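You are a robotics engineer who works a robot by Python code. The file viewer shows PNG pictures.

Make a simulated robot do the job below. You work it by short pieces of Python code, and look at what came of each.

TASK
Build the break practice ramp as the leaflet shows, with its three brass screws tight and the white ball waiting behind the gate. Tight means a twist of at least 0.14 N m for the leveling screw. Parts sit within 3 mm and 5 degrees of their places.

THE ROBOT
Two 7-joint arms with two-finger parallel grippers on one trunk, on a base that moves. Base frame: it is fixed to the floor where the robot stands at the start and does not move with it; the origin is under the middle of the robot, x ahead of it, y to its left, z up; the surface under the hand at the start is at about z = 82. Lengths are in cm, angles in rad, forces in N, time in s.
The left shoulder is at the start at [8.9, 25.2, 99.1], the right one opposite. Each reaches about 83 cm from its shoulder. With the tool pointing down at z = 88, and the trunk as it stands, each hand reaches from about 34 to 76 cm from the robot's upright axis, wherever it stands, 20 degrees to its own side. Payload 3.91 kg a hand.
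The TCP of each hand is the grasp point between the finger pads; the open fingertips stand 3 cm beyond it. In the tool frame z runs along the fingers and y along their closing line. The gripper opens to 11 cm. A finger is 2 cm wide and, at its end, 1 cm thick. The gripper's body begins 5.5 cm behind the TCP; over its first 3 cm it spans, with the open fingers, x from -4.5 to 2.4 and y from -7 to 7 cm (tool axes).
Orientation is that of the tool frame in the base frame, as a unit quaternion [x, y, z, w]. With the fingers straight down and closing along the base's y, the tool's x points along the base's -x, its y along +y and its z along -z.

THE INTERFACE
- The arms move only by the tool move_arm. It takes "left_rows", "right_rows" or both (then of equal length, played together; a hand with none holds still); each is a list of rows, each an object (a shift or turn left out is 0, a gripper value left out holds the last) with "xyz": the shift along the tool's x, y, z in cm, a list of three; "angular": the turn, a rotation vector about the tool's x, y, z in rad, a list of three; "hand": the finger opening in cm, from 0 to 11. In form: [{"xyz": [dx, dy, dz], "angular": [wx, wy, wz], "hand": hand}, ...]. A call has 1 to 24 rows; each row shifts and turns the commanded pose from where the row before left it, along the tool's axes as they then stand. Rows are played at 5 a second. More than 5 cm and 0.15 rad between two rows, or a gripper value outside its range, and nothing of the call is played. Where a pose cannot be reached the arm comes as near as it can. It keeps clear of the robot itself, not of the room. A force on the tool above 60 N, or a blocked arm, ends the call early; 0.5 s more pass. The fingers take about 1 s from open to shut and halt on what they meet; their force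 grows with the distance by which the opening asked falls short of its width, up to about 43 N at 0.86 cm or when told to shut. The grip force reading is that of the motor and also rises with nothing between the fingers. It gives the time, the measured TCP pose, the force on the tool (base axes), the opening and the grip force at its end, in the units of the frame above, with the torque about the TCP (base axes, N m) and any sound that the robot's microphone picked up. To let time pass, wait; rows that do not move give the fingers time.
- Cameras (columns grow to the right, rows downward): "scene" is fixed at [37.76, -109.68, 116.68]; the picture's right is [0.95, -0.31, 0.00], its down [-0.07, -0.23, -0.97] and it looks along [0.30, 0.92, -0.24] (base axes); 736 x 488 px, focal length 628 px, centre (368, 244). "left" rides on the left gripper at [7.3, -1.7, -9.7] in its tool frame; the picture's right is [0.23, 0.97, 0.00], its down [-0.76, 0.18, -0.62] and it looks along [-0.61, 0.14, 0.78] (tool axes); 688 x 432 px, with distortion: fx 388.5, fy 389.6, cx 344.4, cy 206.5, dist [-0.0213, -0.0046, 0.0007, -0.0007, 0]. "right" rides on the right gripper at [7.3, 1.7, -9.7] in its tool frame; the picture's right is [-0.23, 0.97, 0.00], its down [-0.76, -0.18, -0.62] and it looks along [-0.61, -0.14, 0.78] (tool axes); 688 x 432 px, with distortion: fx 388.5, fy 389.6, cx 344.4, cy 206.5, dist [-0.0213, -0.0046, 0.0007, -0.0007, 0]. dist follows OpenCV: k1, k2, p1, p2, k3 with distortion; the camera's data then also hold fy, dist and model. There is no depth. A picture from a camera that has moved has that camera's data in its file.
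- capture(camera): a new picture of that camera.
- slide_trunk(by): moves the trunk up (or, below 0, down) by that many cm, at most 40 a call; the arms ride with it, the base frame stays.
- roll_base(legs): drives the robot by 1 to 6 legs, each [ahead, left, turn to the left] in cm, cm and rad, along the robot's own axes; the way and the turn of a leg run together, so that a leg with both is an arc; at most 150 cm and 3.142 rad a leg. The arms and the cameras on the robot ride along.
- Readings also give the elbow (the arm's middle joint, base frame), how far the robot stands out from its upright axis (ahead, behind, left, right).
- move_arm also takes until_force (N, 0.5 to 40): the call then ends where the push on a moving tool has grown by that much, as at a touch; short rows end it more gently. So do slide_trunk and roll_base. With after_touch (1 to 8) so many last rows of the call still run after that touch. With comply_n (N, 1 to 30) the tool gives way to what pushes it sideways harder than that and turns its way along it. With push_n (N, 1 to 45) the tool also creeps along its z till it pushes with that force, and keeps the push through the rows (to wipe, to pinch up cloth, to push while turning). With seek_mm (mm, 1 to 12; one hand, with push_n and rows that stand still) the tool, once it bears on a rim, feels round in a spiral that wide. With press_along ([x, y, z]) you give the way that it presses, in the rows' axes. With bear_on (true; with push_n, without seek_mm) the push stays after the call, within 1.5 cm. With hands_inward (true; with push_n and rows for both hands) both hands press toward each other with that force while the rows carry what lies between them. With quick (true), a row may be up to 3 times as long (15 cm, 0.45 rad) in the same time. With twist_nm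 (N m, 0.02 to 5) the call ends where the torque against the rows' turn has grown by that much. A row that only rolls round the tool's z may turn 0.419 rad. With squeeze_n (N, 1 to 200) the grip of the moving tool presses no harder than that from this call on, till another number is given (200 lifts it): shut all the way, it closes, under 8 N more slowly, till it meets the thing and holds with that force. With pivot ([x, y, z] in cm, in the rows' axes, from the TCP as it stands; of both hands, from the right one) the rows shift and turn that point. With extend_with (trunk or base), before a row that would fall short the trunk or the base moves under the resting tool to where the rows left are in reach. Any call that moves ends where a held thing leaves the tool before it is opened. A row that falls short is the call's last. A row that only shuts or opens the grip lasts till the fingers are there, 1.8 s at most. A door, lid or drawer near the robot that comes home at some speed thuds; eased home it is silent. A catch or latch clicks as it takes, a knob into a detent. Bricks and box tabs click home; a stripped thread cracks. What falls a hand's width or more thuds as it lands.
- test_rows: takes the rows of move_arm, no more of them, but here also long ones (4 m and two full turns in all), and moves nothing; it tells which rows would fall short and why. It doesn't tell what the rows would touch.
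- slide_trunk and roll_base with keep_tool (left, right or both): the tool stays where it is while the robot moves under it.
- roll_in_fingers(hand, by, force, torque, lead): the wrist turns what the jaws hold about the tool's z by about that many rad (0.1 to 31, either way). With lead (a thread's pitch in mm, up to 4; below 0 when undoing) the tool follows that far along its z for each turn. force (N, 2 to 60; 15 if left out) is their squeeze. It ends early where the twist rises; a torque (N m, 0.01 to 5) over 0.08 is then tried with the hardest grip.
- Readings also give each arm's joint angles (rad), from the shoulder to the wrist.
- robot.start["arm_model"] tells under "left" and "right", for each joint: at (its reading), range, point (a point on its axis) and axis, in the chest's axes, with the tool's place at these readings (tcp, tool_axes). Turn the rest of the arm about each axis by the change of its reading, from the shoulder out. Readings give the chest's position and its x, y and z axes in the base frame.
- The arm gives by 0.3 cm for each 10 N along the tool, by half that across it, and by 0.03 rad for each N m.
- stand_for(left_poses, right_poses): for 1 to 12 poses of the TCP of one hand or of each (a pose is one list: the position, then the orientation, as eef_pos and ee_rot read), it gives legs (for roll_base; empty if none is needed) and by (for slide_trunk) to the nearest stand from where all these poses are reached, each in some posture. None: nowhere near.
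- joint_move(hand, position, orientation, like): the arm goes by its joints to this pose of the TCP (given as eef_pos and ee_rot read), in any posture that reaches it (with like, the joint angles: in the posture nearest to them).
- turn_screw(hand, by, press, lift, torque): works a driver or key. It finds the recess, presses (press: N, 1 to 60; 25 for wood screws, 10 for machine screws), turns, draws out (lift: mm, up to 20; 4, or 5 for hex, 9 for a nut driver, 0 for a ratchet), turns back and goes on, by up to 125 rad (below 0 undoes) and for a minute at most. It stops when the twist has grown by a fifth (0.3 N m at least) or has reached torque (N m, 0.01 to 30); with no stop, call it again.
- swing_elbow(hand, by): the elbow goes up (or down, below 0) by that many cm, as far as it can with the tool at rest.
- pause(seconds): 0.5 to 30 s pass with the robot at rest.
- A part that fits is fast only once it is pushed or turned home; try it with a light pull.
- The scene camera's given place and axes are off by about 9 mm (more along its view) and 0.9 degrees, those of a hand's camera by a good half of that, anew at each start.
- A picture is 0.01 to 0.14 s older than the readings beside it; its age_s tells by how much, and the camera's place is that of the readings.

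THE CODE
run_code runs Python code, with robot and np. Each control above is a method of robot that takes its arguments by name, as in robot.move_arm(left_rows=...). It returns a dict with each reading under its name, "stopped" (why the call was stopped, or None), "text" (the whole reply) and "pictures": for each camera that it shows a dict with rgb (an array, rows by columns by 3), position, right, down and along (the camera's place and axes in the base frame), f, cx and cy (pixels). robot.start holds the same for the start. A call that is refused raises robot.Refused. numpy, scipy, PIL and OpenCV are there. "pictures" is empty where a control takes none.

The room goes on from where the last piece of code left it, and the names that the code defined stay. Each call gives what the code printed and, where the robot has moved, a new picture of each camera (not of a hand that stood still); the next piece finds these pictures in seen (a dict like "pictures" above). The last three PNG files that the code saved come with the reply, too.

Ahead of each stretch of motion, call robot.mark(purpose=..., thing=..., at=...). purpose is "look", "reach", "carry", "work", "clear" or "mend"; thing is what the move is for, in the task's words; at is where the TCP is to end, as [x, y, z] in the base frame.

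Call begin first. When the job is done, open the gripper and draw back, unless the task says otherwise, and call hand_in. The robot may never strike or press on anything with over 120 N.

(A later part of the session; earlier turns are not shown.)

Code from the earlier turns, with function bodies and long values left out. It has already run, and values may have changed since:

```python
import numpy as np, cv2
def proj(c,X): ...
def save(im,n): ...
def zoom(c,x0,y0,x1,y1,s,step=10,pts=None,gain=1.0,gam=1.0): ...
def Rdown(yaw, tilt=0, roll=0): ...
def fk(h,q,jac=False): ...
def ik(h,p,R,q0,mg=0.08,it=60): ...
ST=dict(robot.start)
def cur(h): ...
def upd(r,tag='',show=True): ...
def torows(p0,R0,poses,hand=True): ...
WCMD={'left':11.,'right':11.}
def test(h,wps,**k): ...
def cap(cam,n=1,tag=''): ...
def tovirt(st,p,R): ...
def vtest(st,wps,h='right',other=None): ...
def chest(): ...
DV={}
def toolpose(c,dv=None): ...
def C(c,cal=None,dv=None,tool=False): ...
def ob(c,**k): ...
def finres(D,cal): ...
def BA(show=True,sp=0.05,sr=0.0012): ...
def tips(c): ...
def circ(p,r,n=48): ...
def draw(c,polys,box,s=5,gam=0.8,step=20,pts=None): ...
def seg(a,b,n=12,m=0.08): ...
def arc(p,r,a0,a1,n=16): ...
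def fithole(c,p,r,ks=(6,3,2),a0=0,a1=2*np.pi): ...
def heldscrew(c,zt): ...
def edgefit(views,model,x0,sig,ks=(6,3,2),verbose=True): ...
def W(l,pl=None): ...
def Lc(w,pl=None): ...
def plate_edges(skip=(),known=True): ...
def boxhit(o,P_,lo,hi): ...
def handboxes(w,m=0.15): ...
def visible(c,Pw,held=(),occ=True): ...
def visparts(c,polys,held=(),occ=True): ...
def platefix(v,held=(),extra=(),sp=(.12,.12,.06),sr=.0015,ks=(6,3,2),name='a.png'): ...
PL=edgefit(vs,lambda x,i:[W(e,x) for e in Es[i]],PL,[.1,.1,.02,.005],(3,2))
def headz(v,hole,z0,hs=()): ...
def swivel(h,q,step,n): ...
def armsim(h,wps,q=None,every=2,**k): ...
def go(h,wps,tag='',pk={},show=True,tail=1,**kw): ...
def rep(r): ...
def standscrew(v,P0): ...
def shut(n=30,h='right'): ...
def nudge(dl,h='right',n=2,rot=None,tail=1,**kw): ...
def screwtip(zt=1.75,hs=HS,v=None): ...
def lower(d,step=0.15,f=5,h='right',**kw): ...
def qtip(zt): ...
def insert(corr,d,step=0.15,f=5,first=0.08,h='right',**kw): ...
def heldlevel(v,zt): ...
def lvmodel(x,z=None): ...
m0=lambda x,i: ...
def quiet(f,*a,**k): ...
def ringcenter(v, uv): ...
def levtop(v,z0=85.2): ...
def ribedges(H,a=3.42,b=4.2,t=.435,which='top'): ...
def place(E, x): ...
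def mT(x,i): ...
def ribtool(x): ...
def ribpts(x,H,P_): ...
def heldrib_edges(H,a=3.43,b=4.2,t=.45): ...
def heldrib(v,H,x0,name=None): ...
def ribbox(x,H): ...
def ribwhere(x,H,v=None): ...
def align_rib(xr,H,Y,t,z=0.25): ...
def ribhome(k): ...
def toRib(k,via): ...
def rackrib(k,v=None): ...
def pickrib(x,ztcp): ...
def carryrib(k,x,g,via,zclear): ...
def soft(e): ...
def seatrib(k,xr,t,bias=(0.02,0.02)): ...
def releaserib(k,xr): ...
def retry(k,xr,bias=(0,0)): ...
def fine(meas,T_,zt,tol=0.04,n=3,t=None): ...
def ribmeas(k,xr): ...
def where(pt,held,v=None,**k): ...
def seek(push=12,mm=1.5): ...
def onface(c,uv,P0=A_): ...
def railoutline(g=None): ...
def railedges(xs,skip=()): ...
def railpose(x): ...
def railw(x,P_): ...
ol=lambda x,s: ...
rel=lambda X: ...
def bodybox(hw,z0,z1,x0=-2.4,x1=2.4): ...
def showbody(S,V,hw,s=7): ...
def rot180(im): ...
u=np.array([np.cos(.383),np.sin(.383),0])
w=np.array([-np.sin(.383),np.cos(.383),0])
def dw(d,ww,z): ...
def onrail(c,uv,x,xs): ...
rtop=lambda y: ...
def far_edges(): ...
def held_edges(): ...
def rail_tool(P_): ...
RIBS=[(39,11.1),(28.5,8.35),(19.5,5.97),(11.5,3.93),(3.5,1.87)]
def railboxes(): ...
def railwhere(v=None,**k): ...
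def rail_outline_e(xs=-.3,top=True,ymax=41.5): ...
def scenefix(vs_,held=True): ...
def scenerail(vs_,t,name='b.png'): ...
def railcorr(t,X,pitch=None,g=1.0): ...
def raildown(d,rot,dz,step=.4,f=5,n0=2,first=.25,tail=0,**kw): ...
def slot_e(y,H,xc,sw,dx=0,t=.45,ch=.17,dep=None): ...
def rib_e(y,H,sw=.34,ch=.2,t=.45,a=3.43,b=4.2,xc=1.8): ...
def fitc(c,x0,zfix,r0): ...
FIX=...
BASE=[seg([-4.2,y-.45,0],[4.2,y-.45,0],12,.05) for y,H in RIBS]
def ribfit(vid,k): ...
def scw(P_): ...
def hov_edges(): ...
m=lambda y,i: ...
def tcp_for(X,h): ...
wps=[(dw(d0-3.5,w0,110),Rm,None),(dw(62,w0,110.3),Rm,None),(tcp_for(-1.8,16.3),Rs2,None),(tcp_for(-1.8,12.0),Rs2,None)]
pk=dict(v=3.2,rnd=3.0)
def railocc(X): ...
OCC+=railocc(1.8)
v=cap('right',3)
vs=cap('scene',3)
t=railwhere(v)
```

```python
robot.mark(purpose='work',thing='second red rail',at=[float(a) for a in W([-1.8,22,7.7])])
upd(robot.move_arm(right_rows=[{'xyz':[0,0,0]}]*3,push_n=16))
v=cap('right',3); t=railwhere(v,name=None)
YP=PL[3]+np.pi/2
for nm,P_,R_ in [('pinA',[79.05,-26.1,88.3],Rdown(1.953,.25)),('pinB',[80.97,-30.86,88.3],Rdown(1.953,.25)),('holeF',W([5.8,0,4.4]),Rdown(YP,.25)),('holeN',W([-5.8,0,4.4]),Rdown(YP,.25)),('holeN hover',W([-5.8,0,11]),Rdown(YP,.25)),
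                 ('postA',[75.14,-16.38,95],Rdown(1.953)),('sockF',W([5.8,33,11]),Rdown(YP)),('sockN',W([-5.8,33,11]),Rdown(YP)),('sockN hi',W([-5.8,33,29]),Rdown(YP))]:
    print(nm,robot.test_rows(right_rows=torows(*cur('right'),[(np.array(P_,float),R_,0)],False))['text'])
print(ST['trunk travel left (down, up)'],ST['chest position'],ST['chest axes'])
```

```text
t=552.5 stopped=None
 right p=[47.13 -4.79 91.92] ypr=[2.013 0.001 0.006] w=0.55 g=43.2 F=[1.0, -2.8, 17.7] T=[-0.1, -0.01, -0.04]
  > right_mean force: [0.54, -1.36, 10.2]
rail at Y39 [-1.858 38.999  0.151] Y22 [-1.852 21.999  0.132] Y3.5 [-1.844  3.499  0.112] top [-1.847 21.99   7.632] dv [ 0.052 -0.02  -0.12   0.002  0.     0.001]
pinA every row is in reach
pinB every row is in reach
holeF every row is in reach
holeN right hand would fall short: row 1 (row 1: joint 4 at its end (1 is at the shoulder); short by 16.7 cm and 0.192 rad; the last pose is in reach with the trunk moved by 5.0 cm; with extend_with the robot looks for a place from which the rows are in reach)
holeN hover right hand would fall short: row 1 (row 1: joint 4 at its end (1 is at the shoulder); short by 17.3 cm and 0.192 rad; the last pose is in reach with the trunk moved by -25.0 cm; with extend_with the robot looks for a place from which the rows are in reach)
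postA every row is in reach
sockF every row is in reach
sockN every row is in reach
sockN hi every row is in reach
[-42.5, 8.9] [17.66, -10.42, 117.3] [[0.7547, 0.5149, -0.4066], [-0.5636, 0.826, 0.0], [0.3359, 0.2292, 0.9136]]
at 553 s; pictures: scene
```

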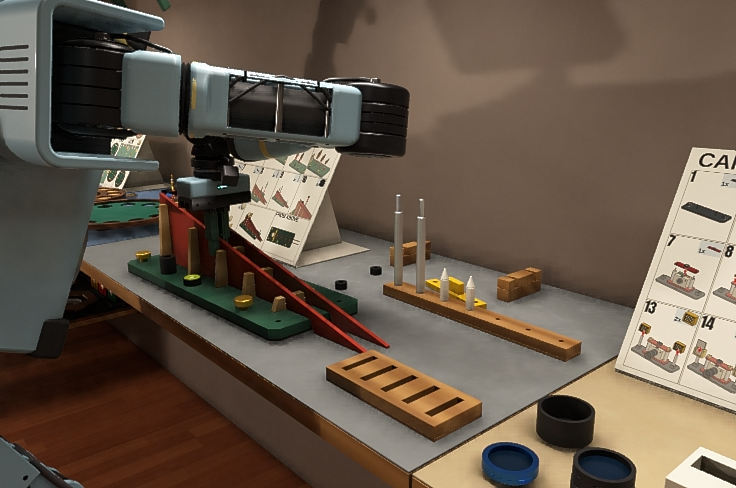

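```python
poses=[('pinA',[79.05,-26.1,88.3],Rdown(1.953,.25)),('holeF',W([5.8,0,4.4]),Rdown(YP,.25)),('pinB',[80.97,-30.86,88.3],Rdown(1.953,.25)),('holeN hover',W([-5.8,0,11]),Rdown(YP,.25)),('holeN',W([-5.8,0,4.4]),Rdown(YP,.25)),
       ('postA',[75.14,-16.38,95],Rdown(1.953)),('postA hi',[75.14,-16.38,112],Rdown(1.953)),('sockN hi',W([-5.8,33,28]),Rdown(YP)),('sockN',W([-5.8,33,11]),Rdown(YP)),('sockF',W([5.8,33,11]),Rdown(YP)),
       ('col1',[66.96,-9.79,85.3],Rdown(YP)),('col2',[75.41,-4.11,85.3],Rdown(YP)),('gate',[83.5,-20.6,86],Rdown(1.722)),('gate set',W([0,33,18]),Rdown(PL[3]))]
def armfor(st_,poses,h='right',q=None):
    q=np.array(ST[h+'_joint angles'] if q is None else q); c,Rc=chest()
    for nm,P_,R_ in poses:
        pv,Rv=tovirt(st_,np.array(P_,float),R_); q,e=ik(h,Rc.T@(pv-c),Rc.T@Rv,q,mg=0.03); J=fk(h,q,True)[3]
        print('  %-12s'%nm,q.round(2),round(e,1),'elbow z',(c+Rc@J[3])[2].round(1))
for st_ in [(7,-16,0.6),(8,-13,0.6)]:
    print(st_); armfor(st_,poses)
    print(vtest(st_,[(np.array(P_,float),R_) for _,P_,R_ in poses[:8]]))
```

```text
(7, -16, 0.6)
  pinA         [ 1.79  1.12 -1.59  1.23  1.8  -1.29 -1.3 ] 0.0 elbow z 113.1
  holeF        [ 1.79  1.3  -1.64  1.94  1.61 -1.17 -0.82] 0.0 elbow z 114.0
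  pinB         [ 1.8   1.15 -1.6   1.11  1.85 -1.31 -1.45] 0.0 elbow z 113.3
  holeN hover  [ 1.89  1.6  -1.59  2.39  1.64 -1.28 -0.65] 0.0 elbow z 116.2
  holeN        [ 1.77  1.56 -1.72  2.34  1.47 -1.11 -0.65] 0.0 elbow z 115.3
  postA        [ 1.95  0.95 -1.59  1.44  1.56 -1.52 -0.86] 0.0 elbow z 115.6
  postA hi     [ 2.23  0.89 -1.5   1.33  1.66 -1.85 -0.89] 0.0 elbow z 122.2
  sockN hi     [ 2.28  0.3  -1.43  1.91  1.91 -1.69  0.24] 0.0 elbow z 126.4
  sockN        [ 2.03  0.31 -1.69  2.01  1.56 -1.46  0.29] 0.0 elbow z 117.4
  sockF        [ 2.02  0.31 -1.68  1.63  1.59 -1.47 -0.09] 0.0 elbow z 117.2
  col1         [ 1.89  0.82 -1.79  1.6   1.49 -1.28 -0.61] 0.0 elbow z 113.3
  col2         [ 1.86  0.54 -1.74  1.02  1.6  -1.31 -0.93] 0.0 elbow z 112.1
  gate         [ 1.86  0.81 -1.73  0.92  1.65 -1.31 -1.01] 0.0 elbow z 112.7
  gate set     [ 2.16  0.33 -1.63  1.83  1.73 -1.53  1.66] 0.0 elbow z 121.9
every row is in reach
(8, -13, 0.6)
  pinA         [ 1.79  1.21 -1.6   1.3   1.81 -1.28 -1.32] 0.0 elbow z 113.6
  holeF        [ 1.79  1.4  -1.65  1.99  1.61 -1.16 -0.85] 0.0 elbow z 114.5
  pinB         [ 1.8   1.23 -1.62  1.17  1.86 -1.31 -1.48] 0.0 elbow z 113.7
  holeN hover  [ 1.88  1.72 -1.59  2.43  1.65 -1.28 -0.73] 0.0 elbow z 116.6
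  holeN        [ 1.77  1.67 -1.74  2.38  1.47 -1.1  -0.73] 0.0 elbow z 116.1
  postA        [ 1.94  1.04 -1.57  1.54  1.55 -1.53 -0.86] 0.0 elbow z 115.5
  postA hi     [ 2.21  0.98 -1.47  1.43  1.66 -1.88 -0.88] 0.0 elbow z 121.5
  sockN hi     [ 2.29  0.36 -1.4   2.03  1.94 -1.68  0.3 ] 0.0 elbow z 126.4
  sockN        [ 2.02  0.36 -1.69  2.13  1.54 -1.47  0.36] 0.0 elbow z 117.3
  sockF        [ 2.02  0.39 -1.68  1.77  1.58 -1.47 -0.02] 0.0 elbow z 117.2
  col1         [ 1.89  0.91 -1.8   1.71  1.46 -1.28 -0.6 ] 0.0 elbow z 113.5
  col2         [ 1.87  0.65 -1.76  1.18  1.58 -1.3  -0.87] 0.0 elbow z 112.6
  gate         [ 1.87  0.91 -1.75  1.05  1.64 -1.29 -0.99] 0.0 elbow z 113.2
  gate set     [ 2.17  0.39 -1.62  1.96  1.73 -1.53  1.72] 0.0 elbow z 121.9
every row is in reach
at 553 s; pictures: scene
```

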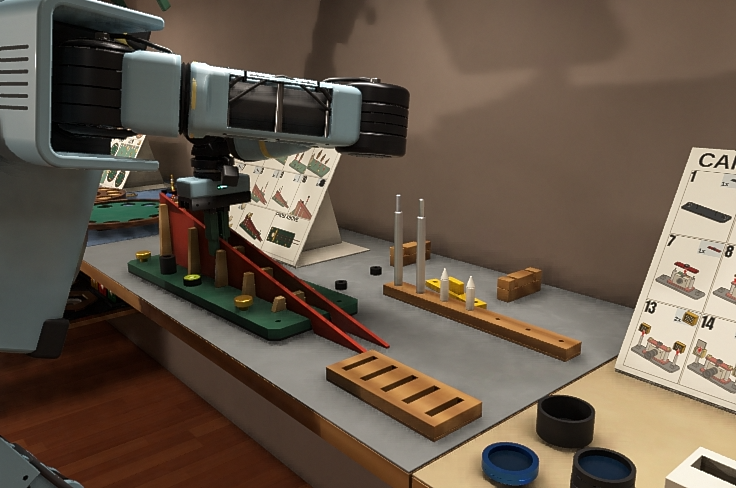

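```python
OCC+=railocc(-1.8)
robot.mark(purpose='clear',thing='second red rail',at=[47.1,-4.8,98.5])
upd(robot.move_arm(right_rows=[{'hand':2.0}])); WCMD['right']=2.0
Rp=Rdown(1.953,.25)
pinB=np.array([80.97,-30.86,89.0]); pinA=np.array([79.05,-26.1,89.0])
def pin_tcp(tip,R=Rp,tipz=85.0):
    # fingertip centre on the pin axis at height tipz
    return np.r_[tip[:2],tipz]-3*R[:,2]+0.35*(-w)*0
gB=pin_tcp(pinB); print(gB)
robot.mark(purpose='reach',thing='first white pin',at=[float(a) for a in gB])
p0,R0=cur('right')
wps=[([p0[0],p0[1],98.5],R0,2.0),([66,-26,102],Rdown(1.97,.15),3.2),(gB+[0,0,9.5]-1.0*u,Rp,3.2),(gB+[0,0,6.0],Rp,3.2)]
test('right',wps); armsim('right',wps)
go('right',wps,pk=dict(v=4.0,rnd=3),tail=1)
v=cap('right',3); vs=cap('scene',3)
save(zoom(v,150,0,550,330,3,step=20,gam=.7,pts=proj(C(v),np.array([pinA,pinB,[*pinB[:2],83.85]]))),'a.png')
```

```text
t=553.5 stopped=None
 right p=[47.15 -4.79 91.92] ypr=[2.014 0.    0.007] w=2.06 g=0.0 F=[-0.4, 1.3, 0.3] T=[0.03, -0.01, 0.02]
  > right_mean force: [0.25, -0.07, -0.03]
[ 81.247 -31.549  87.907]
15 rows: every row is in reach
[47.2 -4.8 93.6] elbow [ 66.5 -28.9 112.8] [ 1.87  0.64 -1.59  2.38  1.44 -1.57  0.33] 0.0
[48.8 -6.6 98.8] elbow [ 66.7 -32.1 115.9] [ 1.96  0.74 -1.49  2.42  1.61 -1.61  0.27] 0.0
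[ 54.2 -12.7  99.8] elbow [ 64.3 -42.9 116.2] [ 1.96  1.07 -1.44  2.46  1.64 -1.59 -0.01] 0.0
[ 59.6 -18.8 100.8] elbow [ 59.4 -51.2 116.6] [ 1.95  1.36 -1.4   2.4   1.7  -1.57 -0.35] 0.0
[ 65.1 -24.7 101.7] elbow [ 54.9 -55.7 116.8] [ 1.95  1.55 -1.39  2.25  1.75 -1.57 -0.67] 0.0
[ 71.9 -28.4 100.1] elbow [ 54.4 -56.1 116.7] [ 1.92  1.57 -1.43  1.98  1.76 -1.52 -0.95] 0.0
[ 79.2 -31.4  97.7] elbow [ 56.4 -54.4 116.2] [ 1.88  1.5  -1.46  1.65  1.79 -1.49 -1.21] 0.0
[ 81.2 -31.5  93.9] elbow [ 57.6 -53.2 115.4] [ 1.82  1.44 -1.5   1.54  1.79 -1.4  -1.29] 0.0
t=557.2 stopped=None
 right p=[ 81.36 -31.62  93.33] ypr=[ 1.954  0.253 -0.001] w=3.18 g=0.1 F=[-0.2, 0.3, -0.7] T=[0.01, 0.03, 0.04]
  q [1.796, 1.443, -1.492, 1.536, 1.792, -1.382, -1.299] elbow [57.62, -53.02, 115.53]
at 557 s; pictures: scene, right, a.png
```

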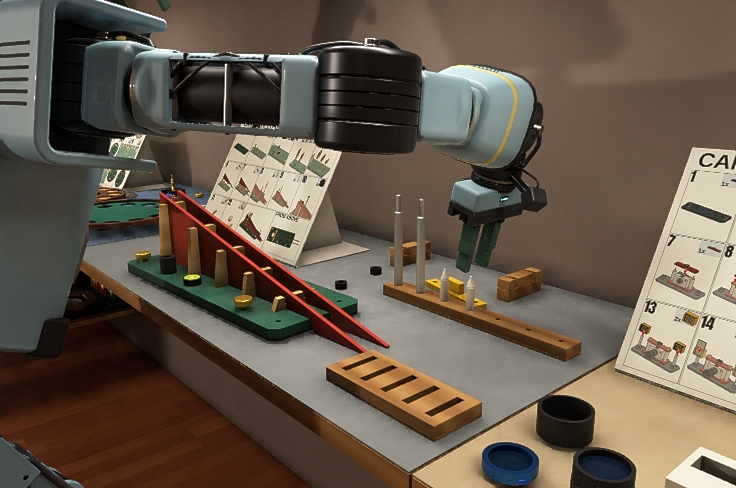

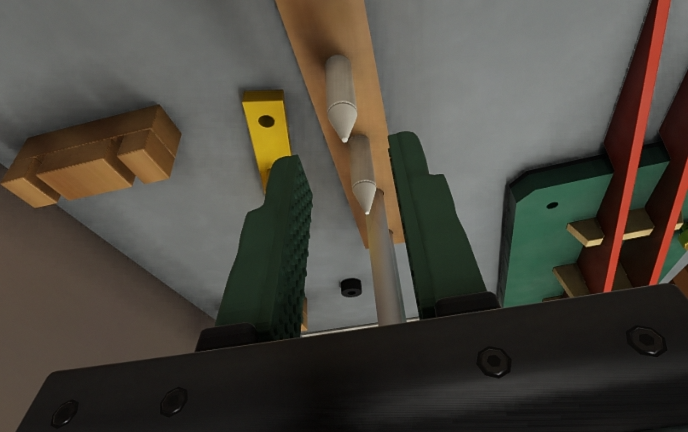

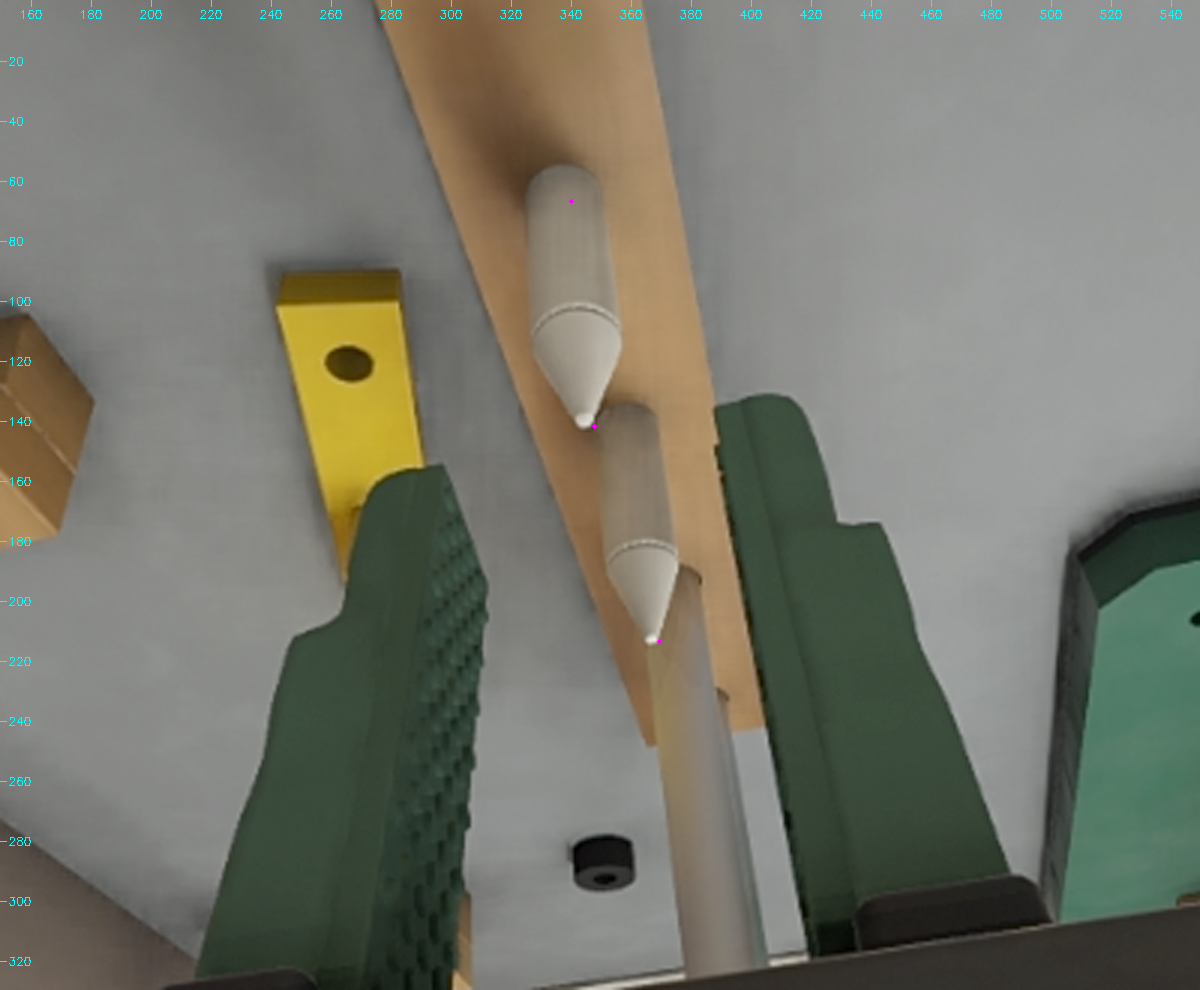

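```python
def frame(ax):
    ax=np.array(ax,float);ax/=np.linalg.norm(ax);return ax
def cyl_sil(c,P0,ax,r,h0,h1,n=12,r1=None):
    ax=frame(ax); P0=np.array(P0,float); d=c['position']-P0; d=d-ax*(d@ax); D=np.linalg.norm(d); e1=d/D; e2=np.cross(ax,e1)
    r1=r if r1 is None else r1
    if abs(r1-r)<1e-9: ca=r/D
    else:
        hc=(c['position']-P0)@ax; ca=(r+(r1-r)*(hc-h0)/(h1-h0))/D
    ca=np.clip(ca,-.99,.99); sa=np.sqrt(1-ca*ca); s=np.linspace(0,1,n)[:,None]
    return [P0+ax*(h0+(h1-h0)*s)+(r+(r1-r)*s)*(ca*e1+k*sa*e2) for k in(-1,1)]
def cyl_arc(c,P0,ax,r,h,a0=-1.2,a1=1.2,n=14):
    ax=frame(ax); P0=np.array(P0,float); d=c['position']-P0; d=d-ax*(d@ax); e1=d/np.linalg.norm(d); e2=np.cross(ax,e1)
    a=np.linspace(a0,a1,n)[:,None]; return P0+ax*h+r*(np.cos(a)*e1+np.sin(a)*e2)
RAILTOP=[seg([X+s,-13,rtop(-13)],[X+s,41,rtop(41)],54,.01) for X in(-1.8,1.8) for s in(-.3,.3)]
XE=FIX+BASE+[e for y,H in RIBS for e in rib_e(y,H)]+RAILTOP
quiet(platefix,v,(),extra=XE,name='b.png'); print(DV[v['id']])
c=C(v)
def pin_model(c,P0,ax,r,hc,ht,rt=.12,sil=(.15,None)):
    return cyl_sil(c,P0,ax,r,sil[0],sil[1] or hc-.15)+[cyl_arc(c,P0,ax,r,0),cyl_arc(c,P0,ax,r,hc)]+cyl_sil(c,P0,ax,r-(r-rt)*.15,hc+(ht-hc)*.15,hc+(ht-hc)*.9,8,r1=r-(r-rt)*.9)+[cyl_arc(c,P0,ax,rt,ht,np.pi-1,np.pi+1,6)]
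ZS=83.85
res={}
for nm,pp in(('B',pinB),('A',pinA)):
    m=lambda x,i:pin_model(c,[x[0],x[1],ZS],[x[6],x[7],1],x[2],x[3],x[4],x[5])
    x=edgefit([c],m,[pp[0]+.12,pp[1]+.04,.63,3.4,5.0,.12,0,0],[.2,.2,.05,.3,.3,.05,.01,.003],(4,2,1.5)); res[nm]=(x,m(x,0))
save(draw(c,res['A'][1]+res['B'][1],(300,40,410,230),6,step=10,gam=.7),'a.png')
```

```text
[-0.143  0.171 -0.097 -0.    -0.001  0.   ]
edgefit [ 80.962 -30.76    0.624   3.557   5.036   0.107   0.004   0.   ] sd [0.01  0.016 0.006 0.027 0.043 0.023 0.003 0.003] med px 0.22 out 0.00 n 74
edgefit [ 79.107 -26.111   0.625   3.539   5.126   0.129  -0.004  -0.   ] sd [0.013 0.023 0.008 0.027 0.035 0.023 0.004 0.003] med px 0.33 out 0.05 n 74
at 557 s; pictures: b.png, a.png
```

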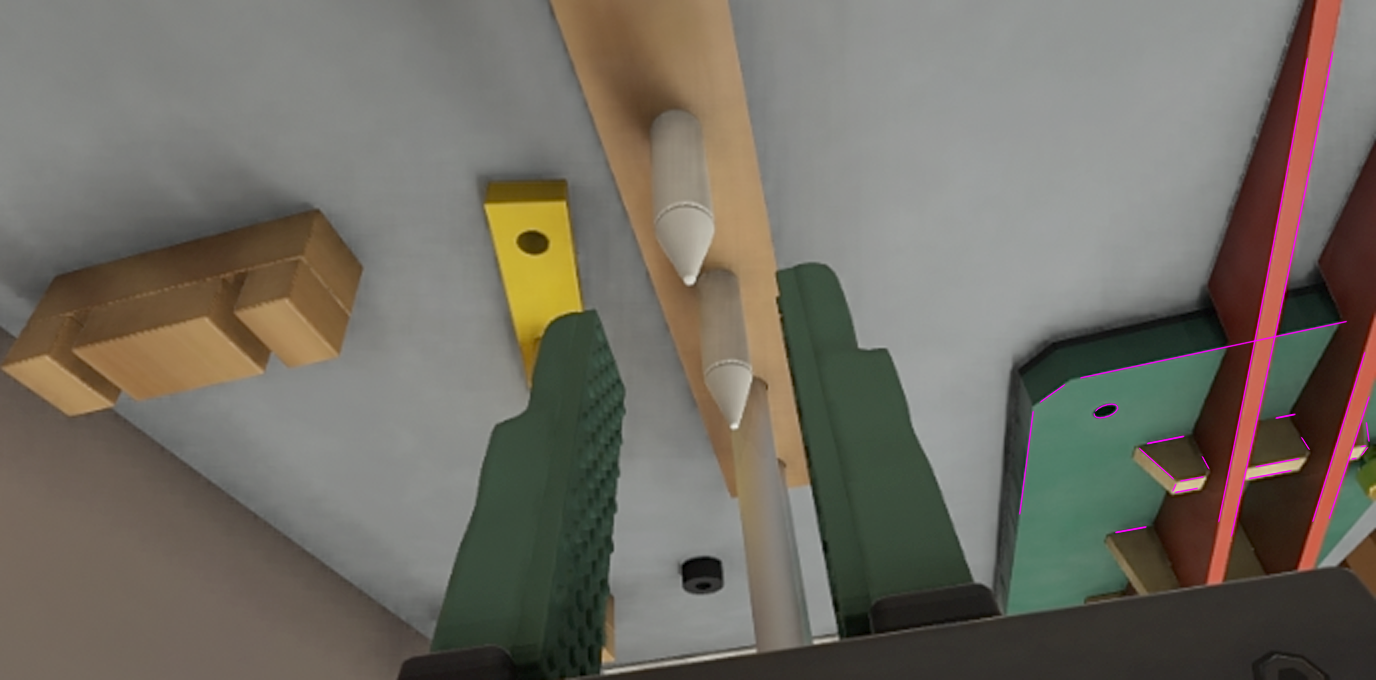

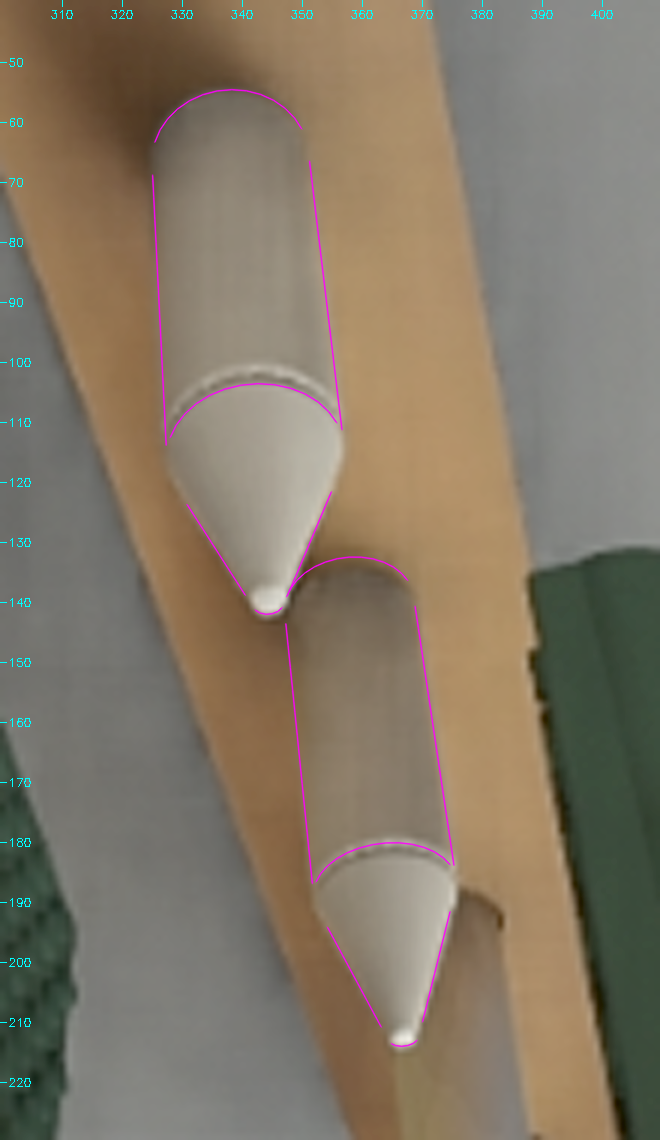

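```python
def relgo(target_true,v,R=None,via=(),wd=None,**k):
    # move so that the true (picture-corrected) TCP gets to target_true
    dvv=DV.get(v['id'],np.zeros(6))[:3]
    return go('right',[(np.array(a)-dvv,R,wd) for a in list(via)+[target_true]],**k)
xB=res['B'][0]
gB=np.array([xB[0],xB[1],86.0])-1.7*Rp[:,2]; print(gB)
relgo(gB,v,Rp,via=[gB+[0,0,3]],pk=dict(v=1.8),tail=1)
v1=cap('right',3); quiet(platefix,v1,(),extra=XE,name=None); c=C(v1); tp,tR=toolpose(v1)
m=lambda x,i:pin_model(c,[x[0],x[1],ZS],[0,0,1],.62,3.52,5.05)
x=edgefit([c],m,xB[:2],[.2,.2],(4,2,1.5)); print(DV[v1['id']],'pin in tool',(np.array([[*x,ZS],[*x,86]])-tp)@tR)
save(draw(c,m(x,0),(260,60,440,330),4,step=10,gam=.7),'a.png')
```

```text
[ 81.119 -31.15   87.647]
t=558.6 stopped=None
 right p=[ 81.08 -31.31  87.55] ypr=[ 1.954  0.251 -0.002] w=3.18 g=0.0 F=[-0.1, 0.1, -0.2] T=[-0.01, 0.04, -0.03]
  q [1.682, 1.408, -1.529, 1.503, 1.791, -1.237, -1.33] elbow [58.01, -52.2, 114.14]
edgefit [ 81.041 -30.769] sd [0.004 0.009] med px 0.43 out 0.11 n 74
[ 0.035  0.136 -0.004  0.    -0.    -0.   ] pin in tool [[ 0.528 -0.072  3.681]
 [-0.006 -0.078  1.598]]
at 559 s; pictures: scene, right, a.png
```

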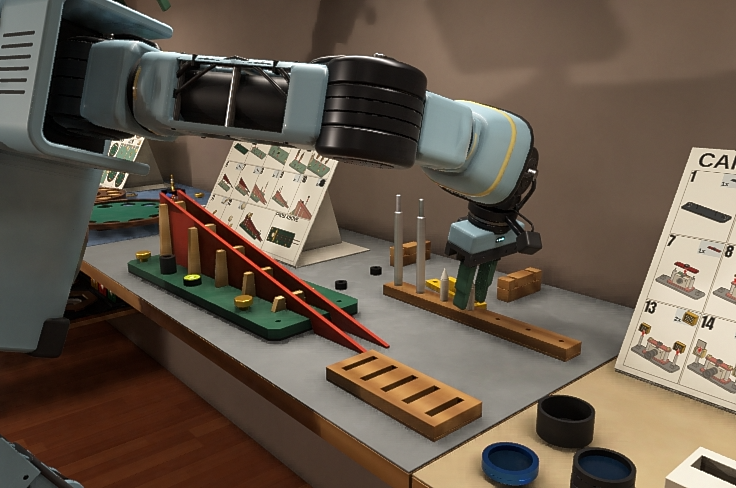

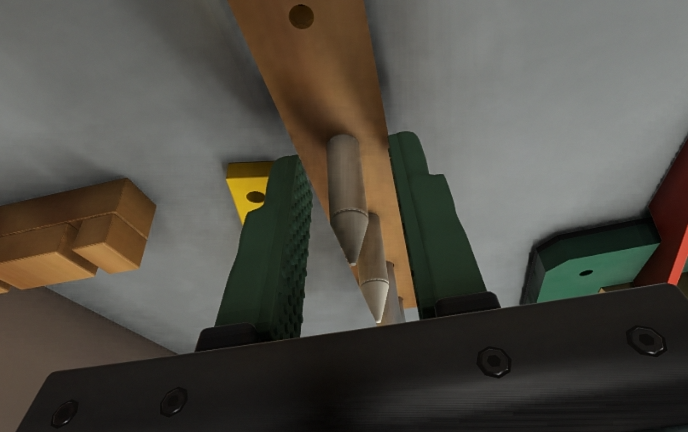

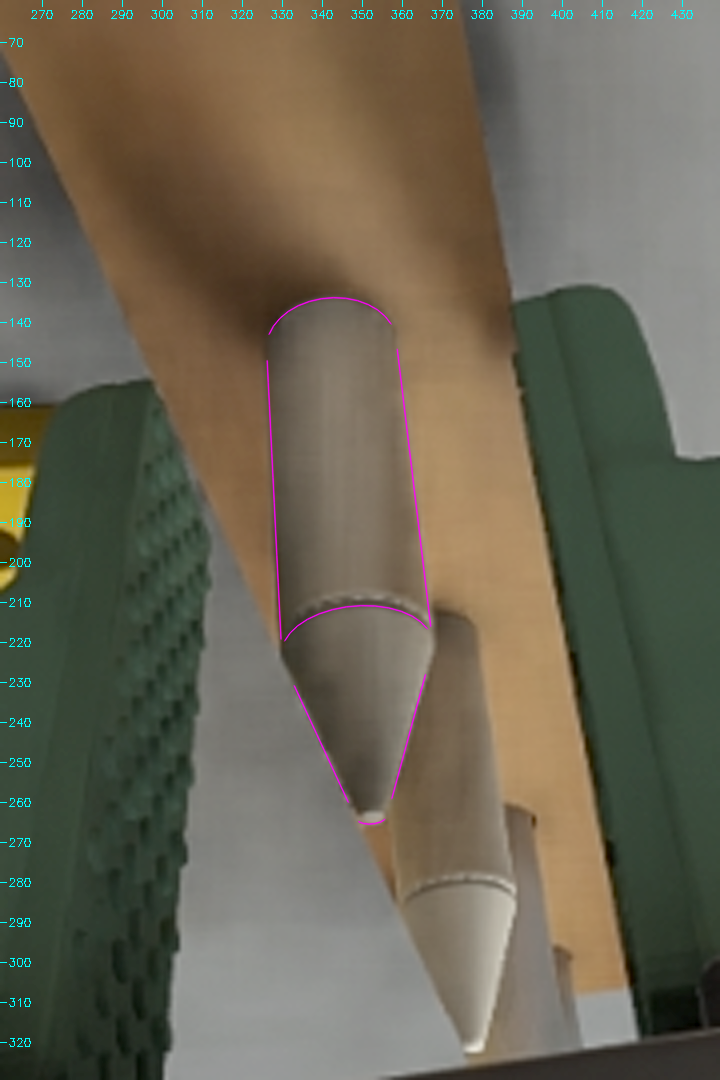

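```python
shut(25)
vg=cap('right',3)
Rq=Rdown(YP-0.03,.25)
def pin_hover(X,h): return W([X,0,h])-Rq@np.array([0.528,0,3.68])
robot.mark(purpose='carry',thing='first white pin',at=[float(a) for a in pin_hover(5.8,0)])
p0,R0=cur('right'); hv=pin_hover(5.8,2.3)
wps=[(p0+[0,0,4.5],R0,None),(dw(57,-56,93),Rq,None),(hv+[0,0,2.5],Rq,None),(hv,Rq,None)]
test('right',wps,v=3,rnd=2); armsim('right',wps,v=3,rnd=2)
go('right',[(p0+[0,0,2.2],R0,None)],pk=dict(v=1.5),tail=0)
v=cap('right',3)
save(np.hstack([zoom(vg,280,60,420,300,4,step=10,gam=.6),zoom(v,280,60,420,300,4,step=10,gam=.6)]),'a.png')
```

```text
t=560.0 stopped=None
 right p=[ 81.05 -31.34  87.79] ypr=[ 1.955  0.25  -0.005] w=1.22 g=22.0 F=[-0.1, -0.5, 0.0] T=[0.03, -0.01, -0.02]
  > right_mean force: [0.15, 0.04, -0.08]
11 rows: every row is in reach
[ 81.  -31.3  89. ] elbow [ 58.  -52.8 114.5] [ 1.7   1.42 -1.52  1.52  1.79 -1.26 -1.32] 0.0
[ 79.  -31.1  92.5] elbow [ 56.6 -54.2 115.5] [ 1.75  1.49 -1.48  1.64  1.78 -1.34 -1.25] 0.0
[ 73.4 -30.1  92.9] elbow [ 54.1 -56.4 116.2] [ 1.75  1.59 -1.49  1.89  1.75 -1.3  -1.12] 0.0
[ 68.8 -26.3  92.8] elbow [ 54.3 -56.3 116.1] [ 1.74  1.58 -1.5   2.08  1.69 -1.26 -0.93] 0.0
[ 64.4 -22.4  92.5] elbow [ 55.5 -55.3 115.7] [ 1.73  1.54 -1.5   2.24  1.61 -1.23 -0.71] 0.0
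[ 63.5 -21.7  90. ] elbow [ 56.1 -54.7 115.1] [ 1.69  1.51 -1.54  2.24  1.54 -1.17 -0.67] 0.0
t=561.1 stopped=None
 right p=[ 81.06 -31.33  89.85] ypr=[ 1.954  0.251 -0.002] w=1.21 g=22.4 F=[-0.4, 0.4, 0.0] T=[0.0, 0.01, -0.01]
  q [1.709, 1.426, -1.497, 1.525, 1.785, -1.293, -1.311] elbow [57.94, -52.92, 114.57]
at 561 s; pictures: scene, right, a.png
```

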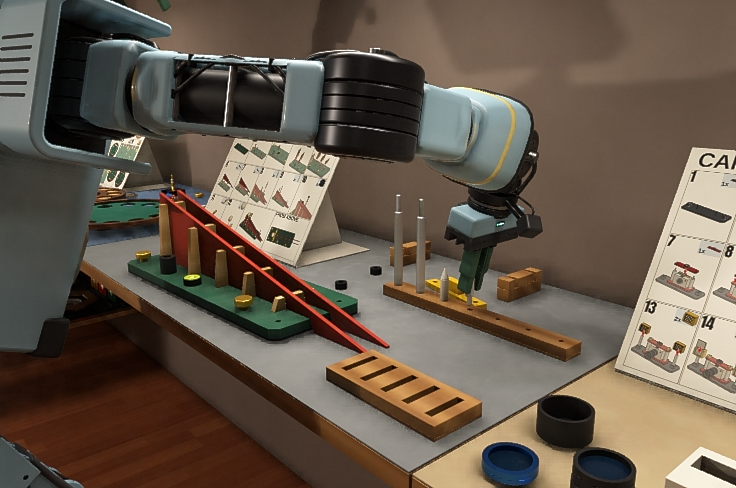

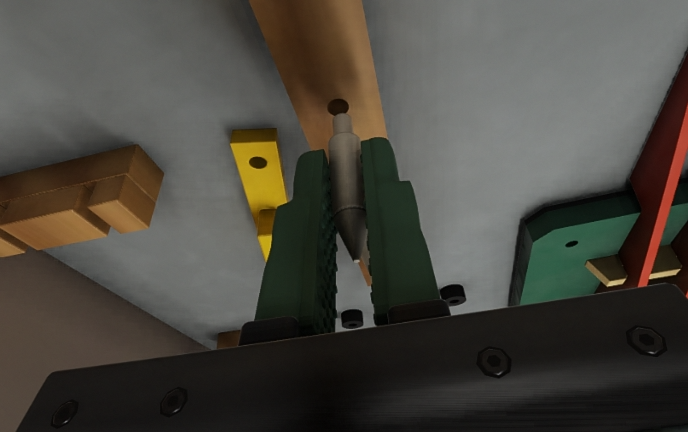

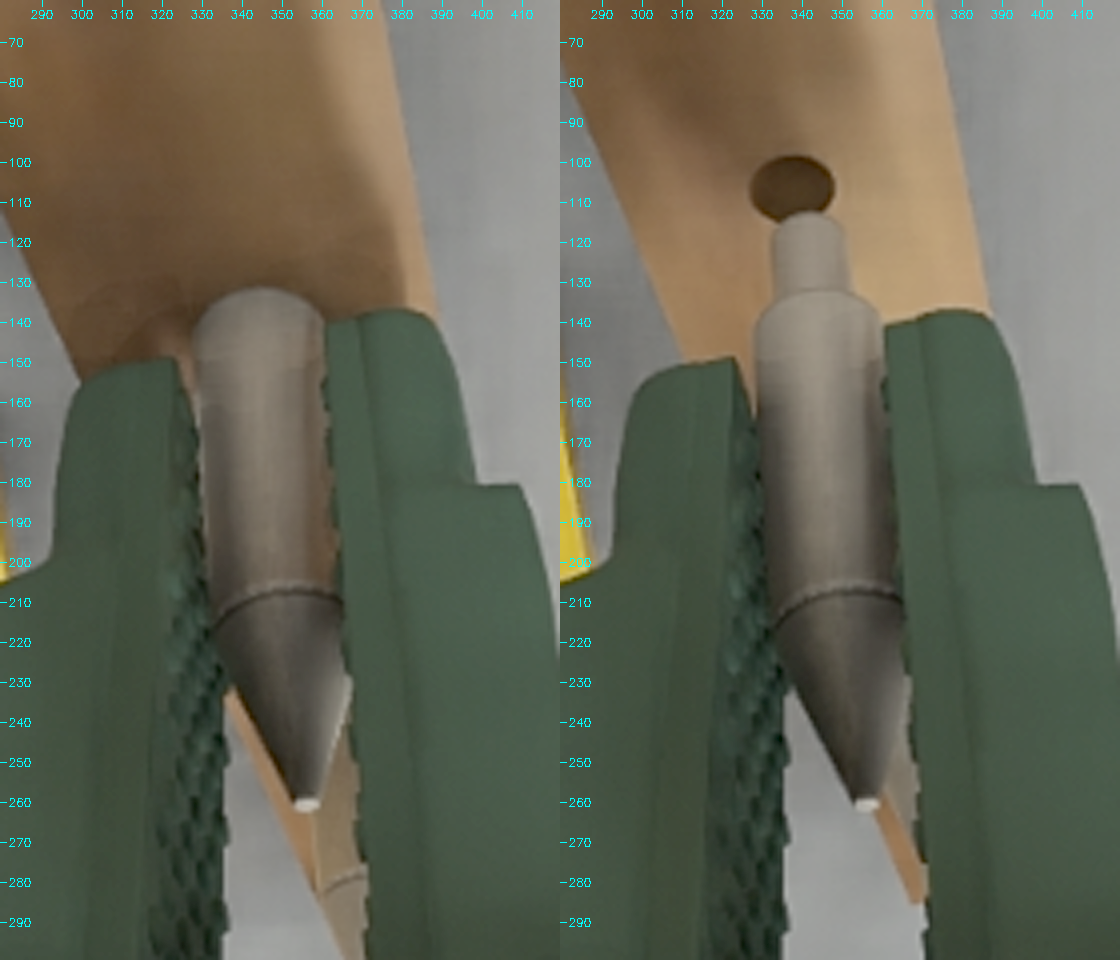

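```python
def pin_in_hand(v,x0=(.58,0,3.7),peg=None,show='a.png'):
    ct=C(v,tool=True)
    def m(x,i):
        ax=np.array([-np.tan(x[3]),x[4],-1]); P0=x[:3]
        return [cyl_arc(ct,P0,ax,.625,0,-1.1,1.1),cyl_arc(ct,P0,ax,x[5],-x[6],-1.1,1.1)]+cyl_sil(ct,P0,ax,x[5],-x[6]+.15,-.45,6)+cyl_sil(ct,P0,ax,.625,.1,.5,3)[:]+\
               cyl_sil(ct,P0,ax,.625-.515*.2,3.52+1.53*.2,3.52+1.53*.9,8,r1=.625-.515*.9)[:]+[cyl_arc(ct,P0,ax,.11,5.05,np.pi-1,np.pi+1,6)]
    x=edgefit([ct],m,[*x0,.25,0,*(peg or (.39,1.2))],[.1,.03,.06,.01,.005,.03 if peg is None else .002,.2 if peg is None else .005],(4,2,1.5))
    if show: save(draw(ct,m(x,0),(300,80,400,280),5,step=10,gam=.6),show)
    ax=frame([-np.tan(x[3]),x[4],-1]); return x,np.array([x[:3]-ax*x[6],x[:3],x[:3]+ax*5])
xp,PP=pin_in_hand(v); print(PP)
quiet(platefix,v,(),extra=XE,name=None); c=C(v); tp,tR=toolpose(v)
xh=edgefit([c],lambda x,i:[arc([x[0],x[1],ZS],x[2],0,2*np.pi*23/24,24)],[81,-30.77,.42],[.2,.2,.05],(4,2,1.5)); print('peg, base, tip world',tp+PP@tR.T)
```

```text
edgefit [ 0.55  -0.006  3.804  0.237  0.007  0.392  1.363] sd [0.025 0.007 0.04  0.007 0.002 0.008 0.03 ] med px 0.25 out 0.06 n 68
[[ 0.869 -0.015  5.129]
 [ 0.55  -0.006  3.804]
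 [-0.622  0.028 -1.057]]
edgefit [ 81.002 -30.801   0.438] sd [0.009 0.011 0.007] med px 0.14 out 0.08 n 24
peg, base, tip world [[ 80.859 -30.696  84.547]
 [ 80.853 -30.719  85.91 ]
 [ 80.83  -30.806  90.909]]
at 561 s; pictures: a.png
```

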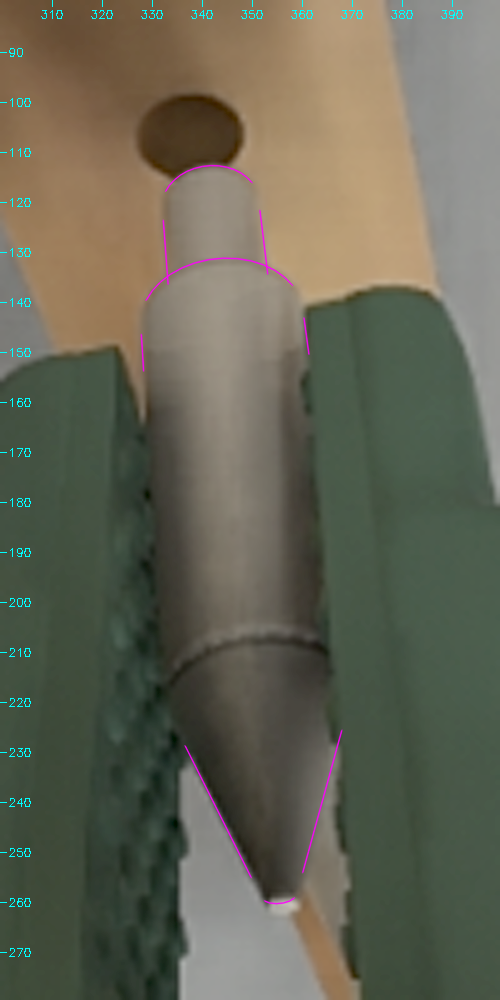

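```python
quiet(platefix,vg,(),extra=XE,name=None); tpg,tRg=toolpose(vg); cg=C(vg)
xg=edgefit([cg],lambda x,i:[cyl_arc(cg,[x[0],x[1],ZS],[0,0,1],.625,0,-1.1,1.1)],[81,-30.77],[.2,.2],(4,2,1.5))
b_t=(np.array([*xg,ZS])-tpg)@tRg; ax_t=tRg.T@[0,0,1]; print(b_t,ax_t,tpg)
def peg_fit(v,b_t,ax_t,peg=None):
    ct=C(v,tool=True)
    def m(x,i):
        P0=b_t+[x[0],x[1],0]; ax=ax_t+[x[2],x[3],0]
        return [cyl_arc(ct,P0,ax,.625,0,-1.1,1.1),cyl_arc(ct,P0,ax,x[4],-x[5],-1.1,1.1)]+cyl_sil(ct,P0,ax,x[4],-x[5]+.15,-.45,6)+[cyl_arc(ct,P0,ax,x[6],5.05,np.pi-1,np.pi+1,6)]
    x=edgefit([ct],m,[0,0,0,0,*(peg or (.39,1.36)),.14],[.05,.05,.004,.006,.03 if peg is None else .002,.2 if peg is None else .005,.05],(3,2,1.5))
    P0=b_t+[x[0],x[1],0]; ax=frame(ax_t+[x[2],x[3],0]); save(draw(ct,m(x,0),(300,80,400,280),5,step=10,gam=.6),'c.png')
    return x,np.array([P0-ax*x[5],P0,P0+5*ax])
xp,PP=peg_fit(v,b_t,ax_t); print(PP)
def pin_hover(X,h): return W([X,0,h])-Rq@PP[0]
p0,R0=cur('right'); hv=pin_hover(5.8,0.9)
wps=[(p0+[0,0,2.5]-1.0*u,R0,None),(dw(57,-56,93),Rq,None),(hv+[0,0,2.5],Rq,None),(hv,Rq,None)]
go('right',wps,pk=dict(v=3.2,rnd=2),tail=2)
PINBOX=[([-.8,-.7,-1.5],[1.3,.7,5.3])]
v=cap('right',3); vs=cap('scene',3); t=where(PP,PINBOX,v)
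```

```text
edgefit [ 80.985 -30.825] sd [0.014 0.011] med px 0.08 out 0.00 n 14
[0.485 0.    3.881] [-0.247 -0.006 -0.969] [ 81.147 -31.288  87.73 ]
edgefit [ 0.004 -0.025  0.002  0.002  0.396  1.378  0.052] sd [0.011 0.007 0.004 0.004 0.008 0.025 0.023] med px 0.28 out 0.00 n 46
[[ 0.827 -0.02   5.216]
 [ 0.489 -0.025  3.881]
 [-0.739 -0.041 -0.966]]
t=563.7 stopped=None
 right p=[ 63.59 -21.86  90.42] ypr=[1.974 0.249 0.001] w=1.21 g=21.4 F=[-0.4, 0.1, -0.8] T=[0.03, -0.02, -0.01]
  > right_mean force: [0.46, 0.12, -0.16]
  q [1.611, 1.51, -1.454, 2.239, 1.55, -1.185, -0.675] elbow [55.93, -54.97, 114.96]
local [[ 5.878 -0.012  0.93 ]
 [ 5.889 -0.011  2.308]
 [ 5.93  -0.009  7.308]] dv [ 0.064  0.096 -0.23 ] ypr [1.535 0.247 0.005]
at 564 s; pictures: scene, right, c.png, a.png
```

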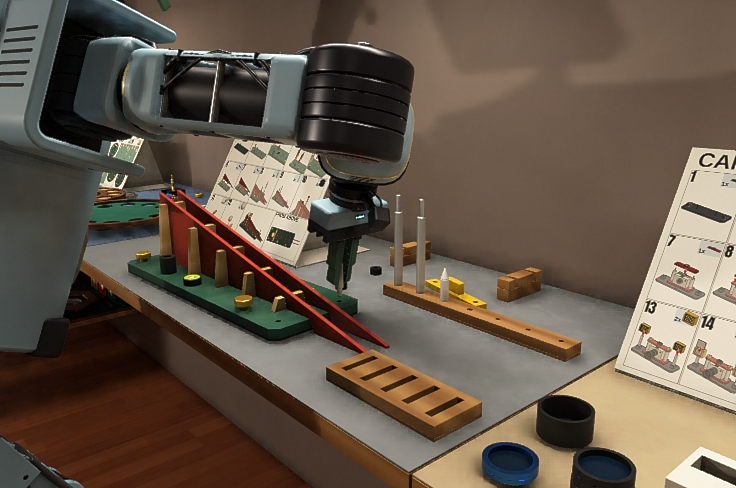

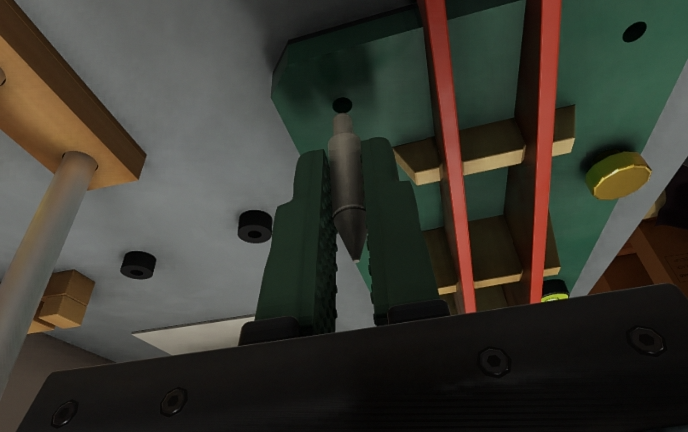

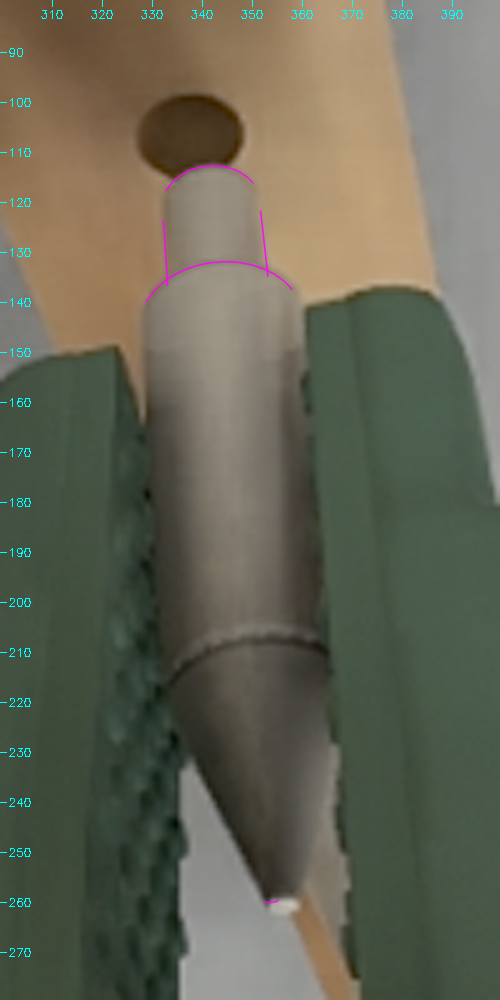

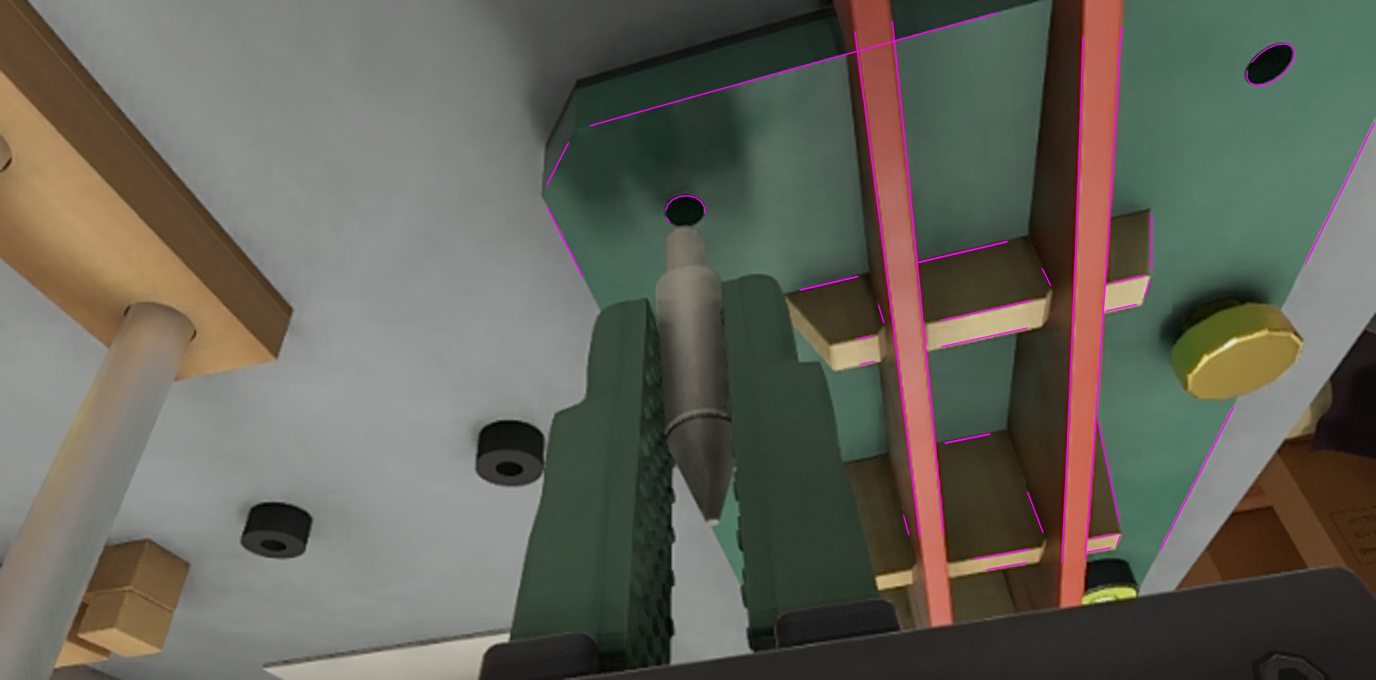

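```python
vs=cap('scene',8); c,Wc,_=scenefix(vs)
def scene_pin(t,name='b.png'):
    P0=Wc(t[1]); ax=frame(Wc(t[2])-P0)
    m=lambda x,i:[cyl_arc(c,P0+[0,0,x[0]]+x[1]*c['right'],ax,.39,-1.38,-1,1,8)]+cyl_sil(c,P0+[0,0,x[0]]+x[1]*c['right'],ax,.39,-1.25,-.2,6)
    hole=lambda x,i:[Wc(arc([t[0,0].round(0)*5.8/6,0,0],.43,0,2*np.pi*15/16,16))+[0,0,x[0]]+x[1]*c['right']]
    a=edgefit([c],m,[0,0],[.2,.2],(2,1.5)); b=edgefit([c],hole,[0,0],[.2,.2],(2,1.5)); print('peg - hole residual (z, right)',a-b)
    uv=proj(c,P0[None])[0]; save(draw(c,m([0,0],0)+hole([0,0],0),(uv[0]-20,uv[1]-20,uv[0]+20,uv[1]+25),20,step=10,gam=.6),name)
scene_pin(t)
```

```text
edgefit [-0.144 -0.226  0.199  0.002 -0.001  0.006] sd [0.012 0.077 0.023 0.001 0.001 0.001] med px 0.34 out 0.09 n 653
edgefit [-0.001 -0.007] sd [0.042 0.036] med px 0.21 out 0.15 n 20
edgefit [-0.05  -0.122] sd [0.039 0.064] med px 0.40 out 0.12 n 16
peg - hole residual (z, right) [0.048 0.115]
at 564 s; pictures: b.png
```

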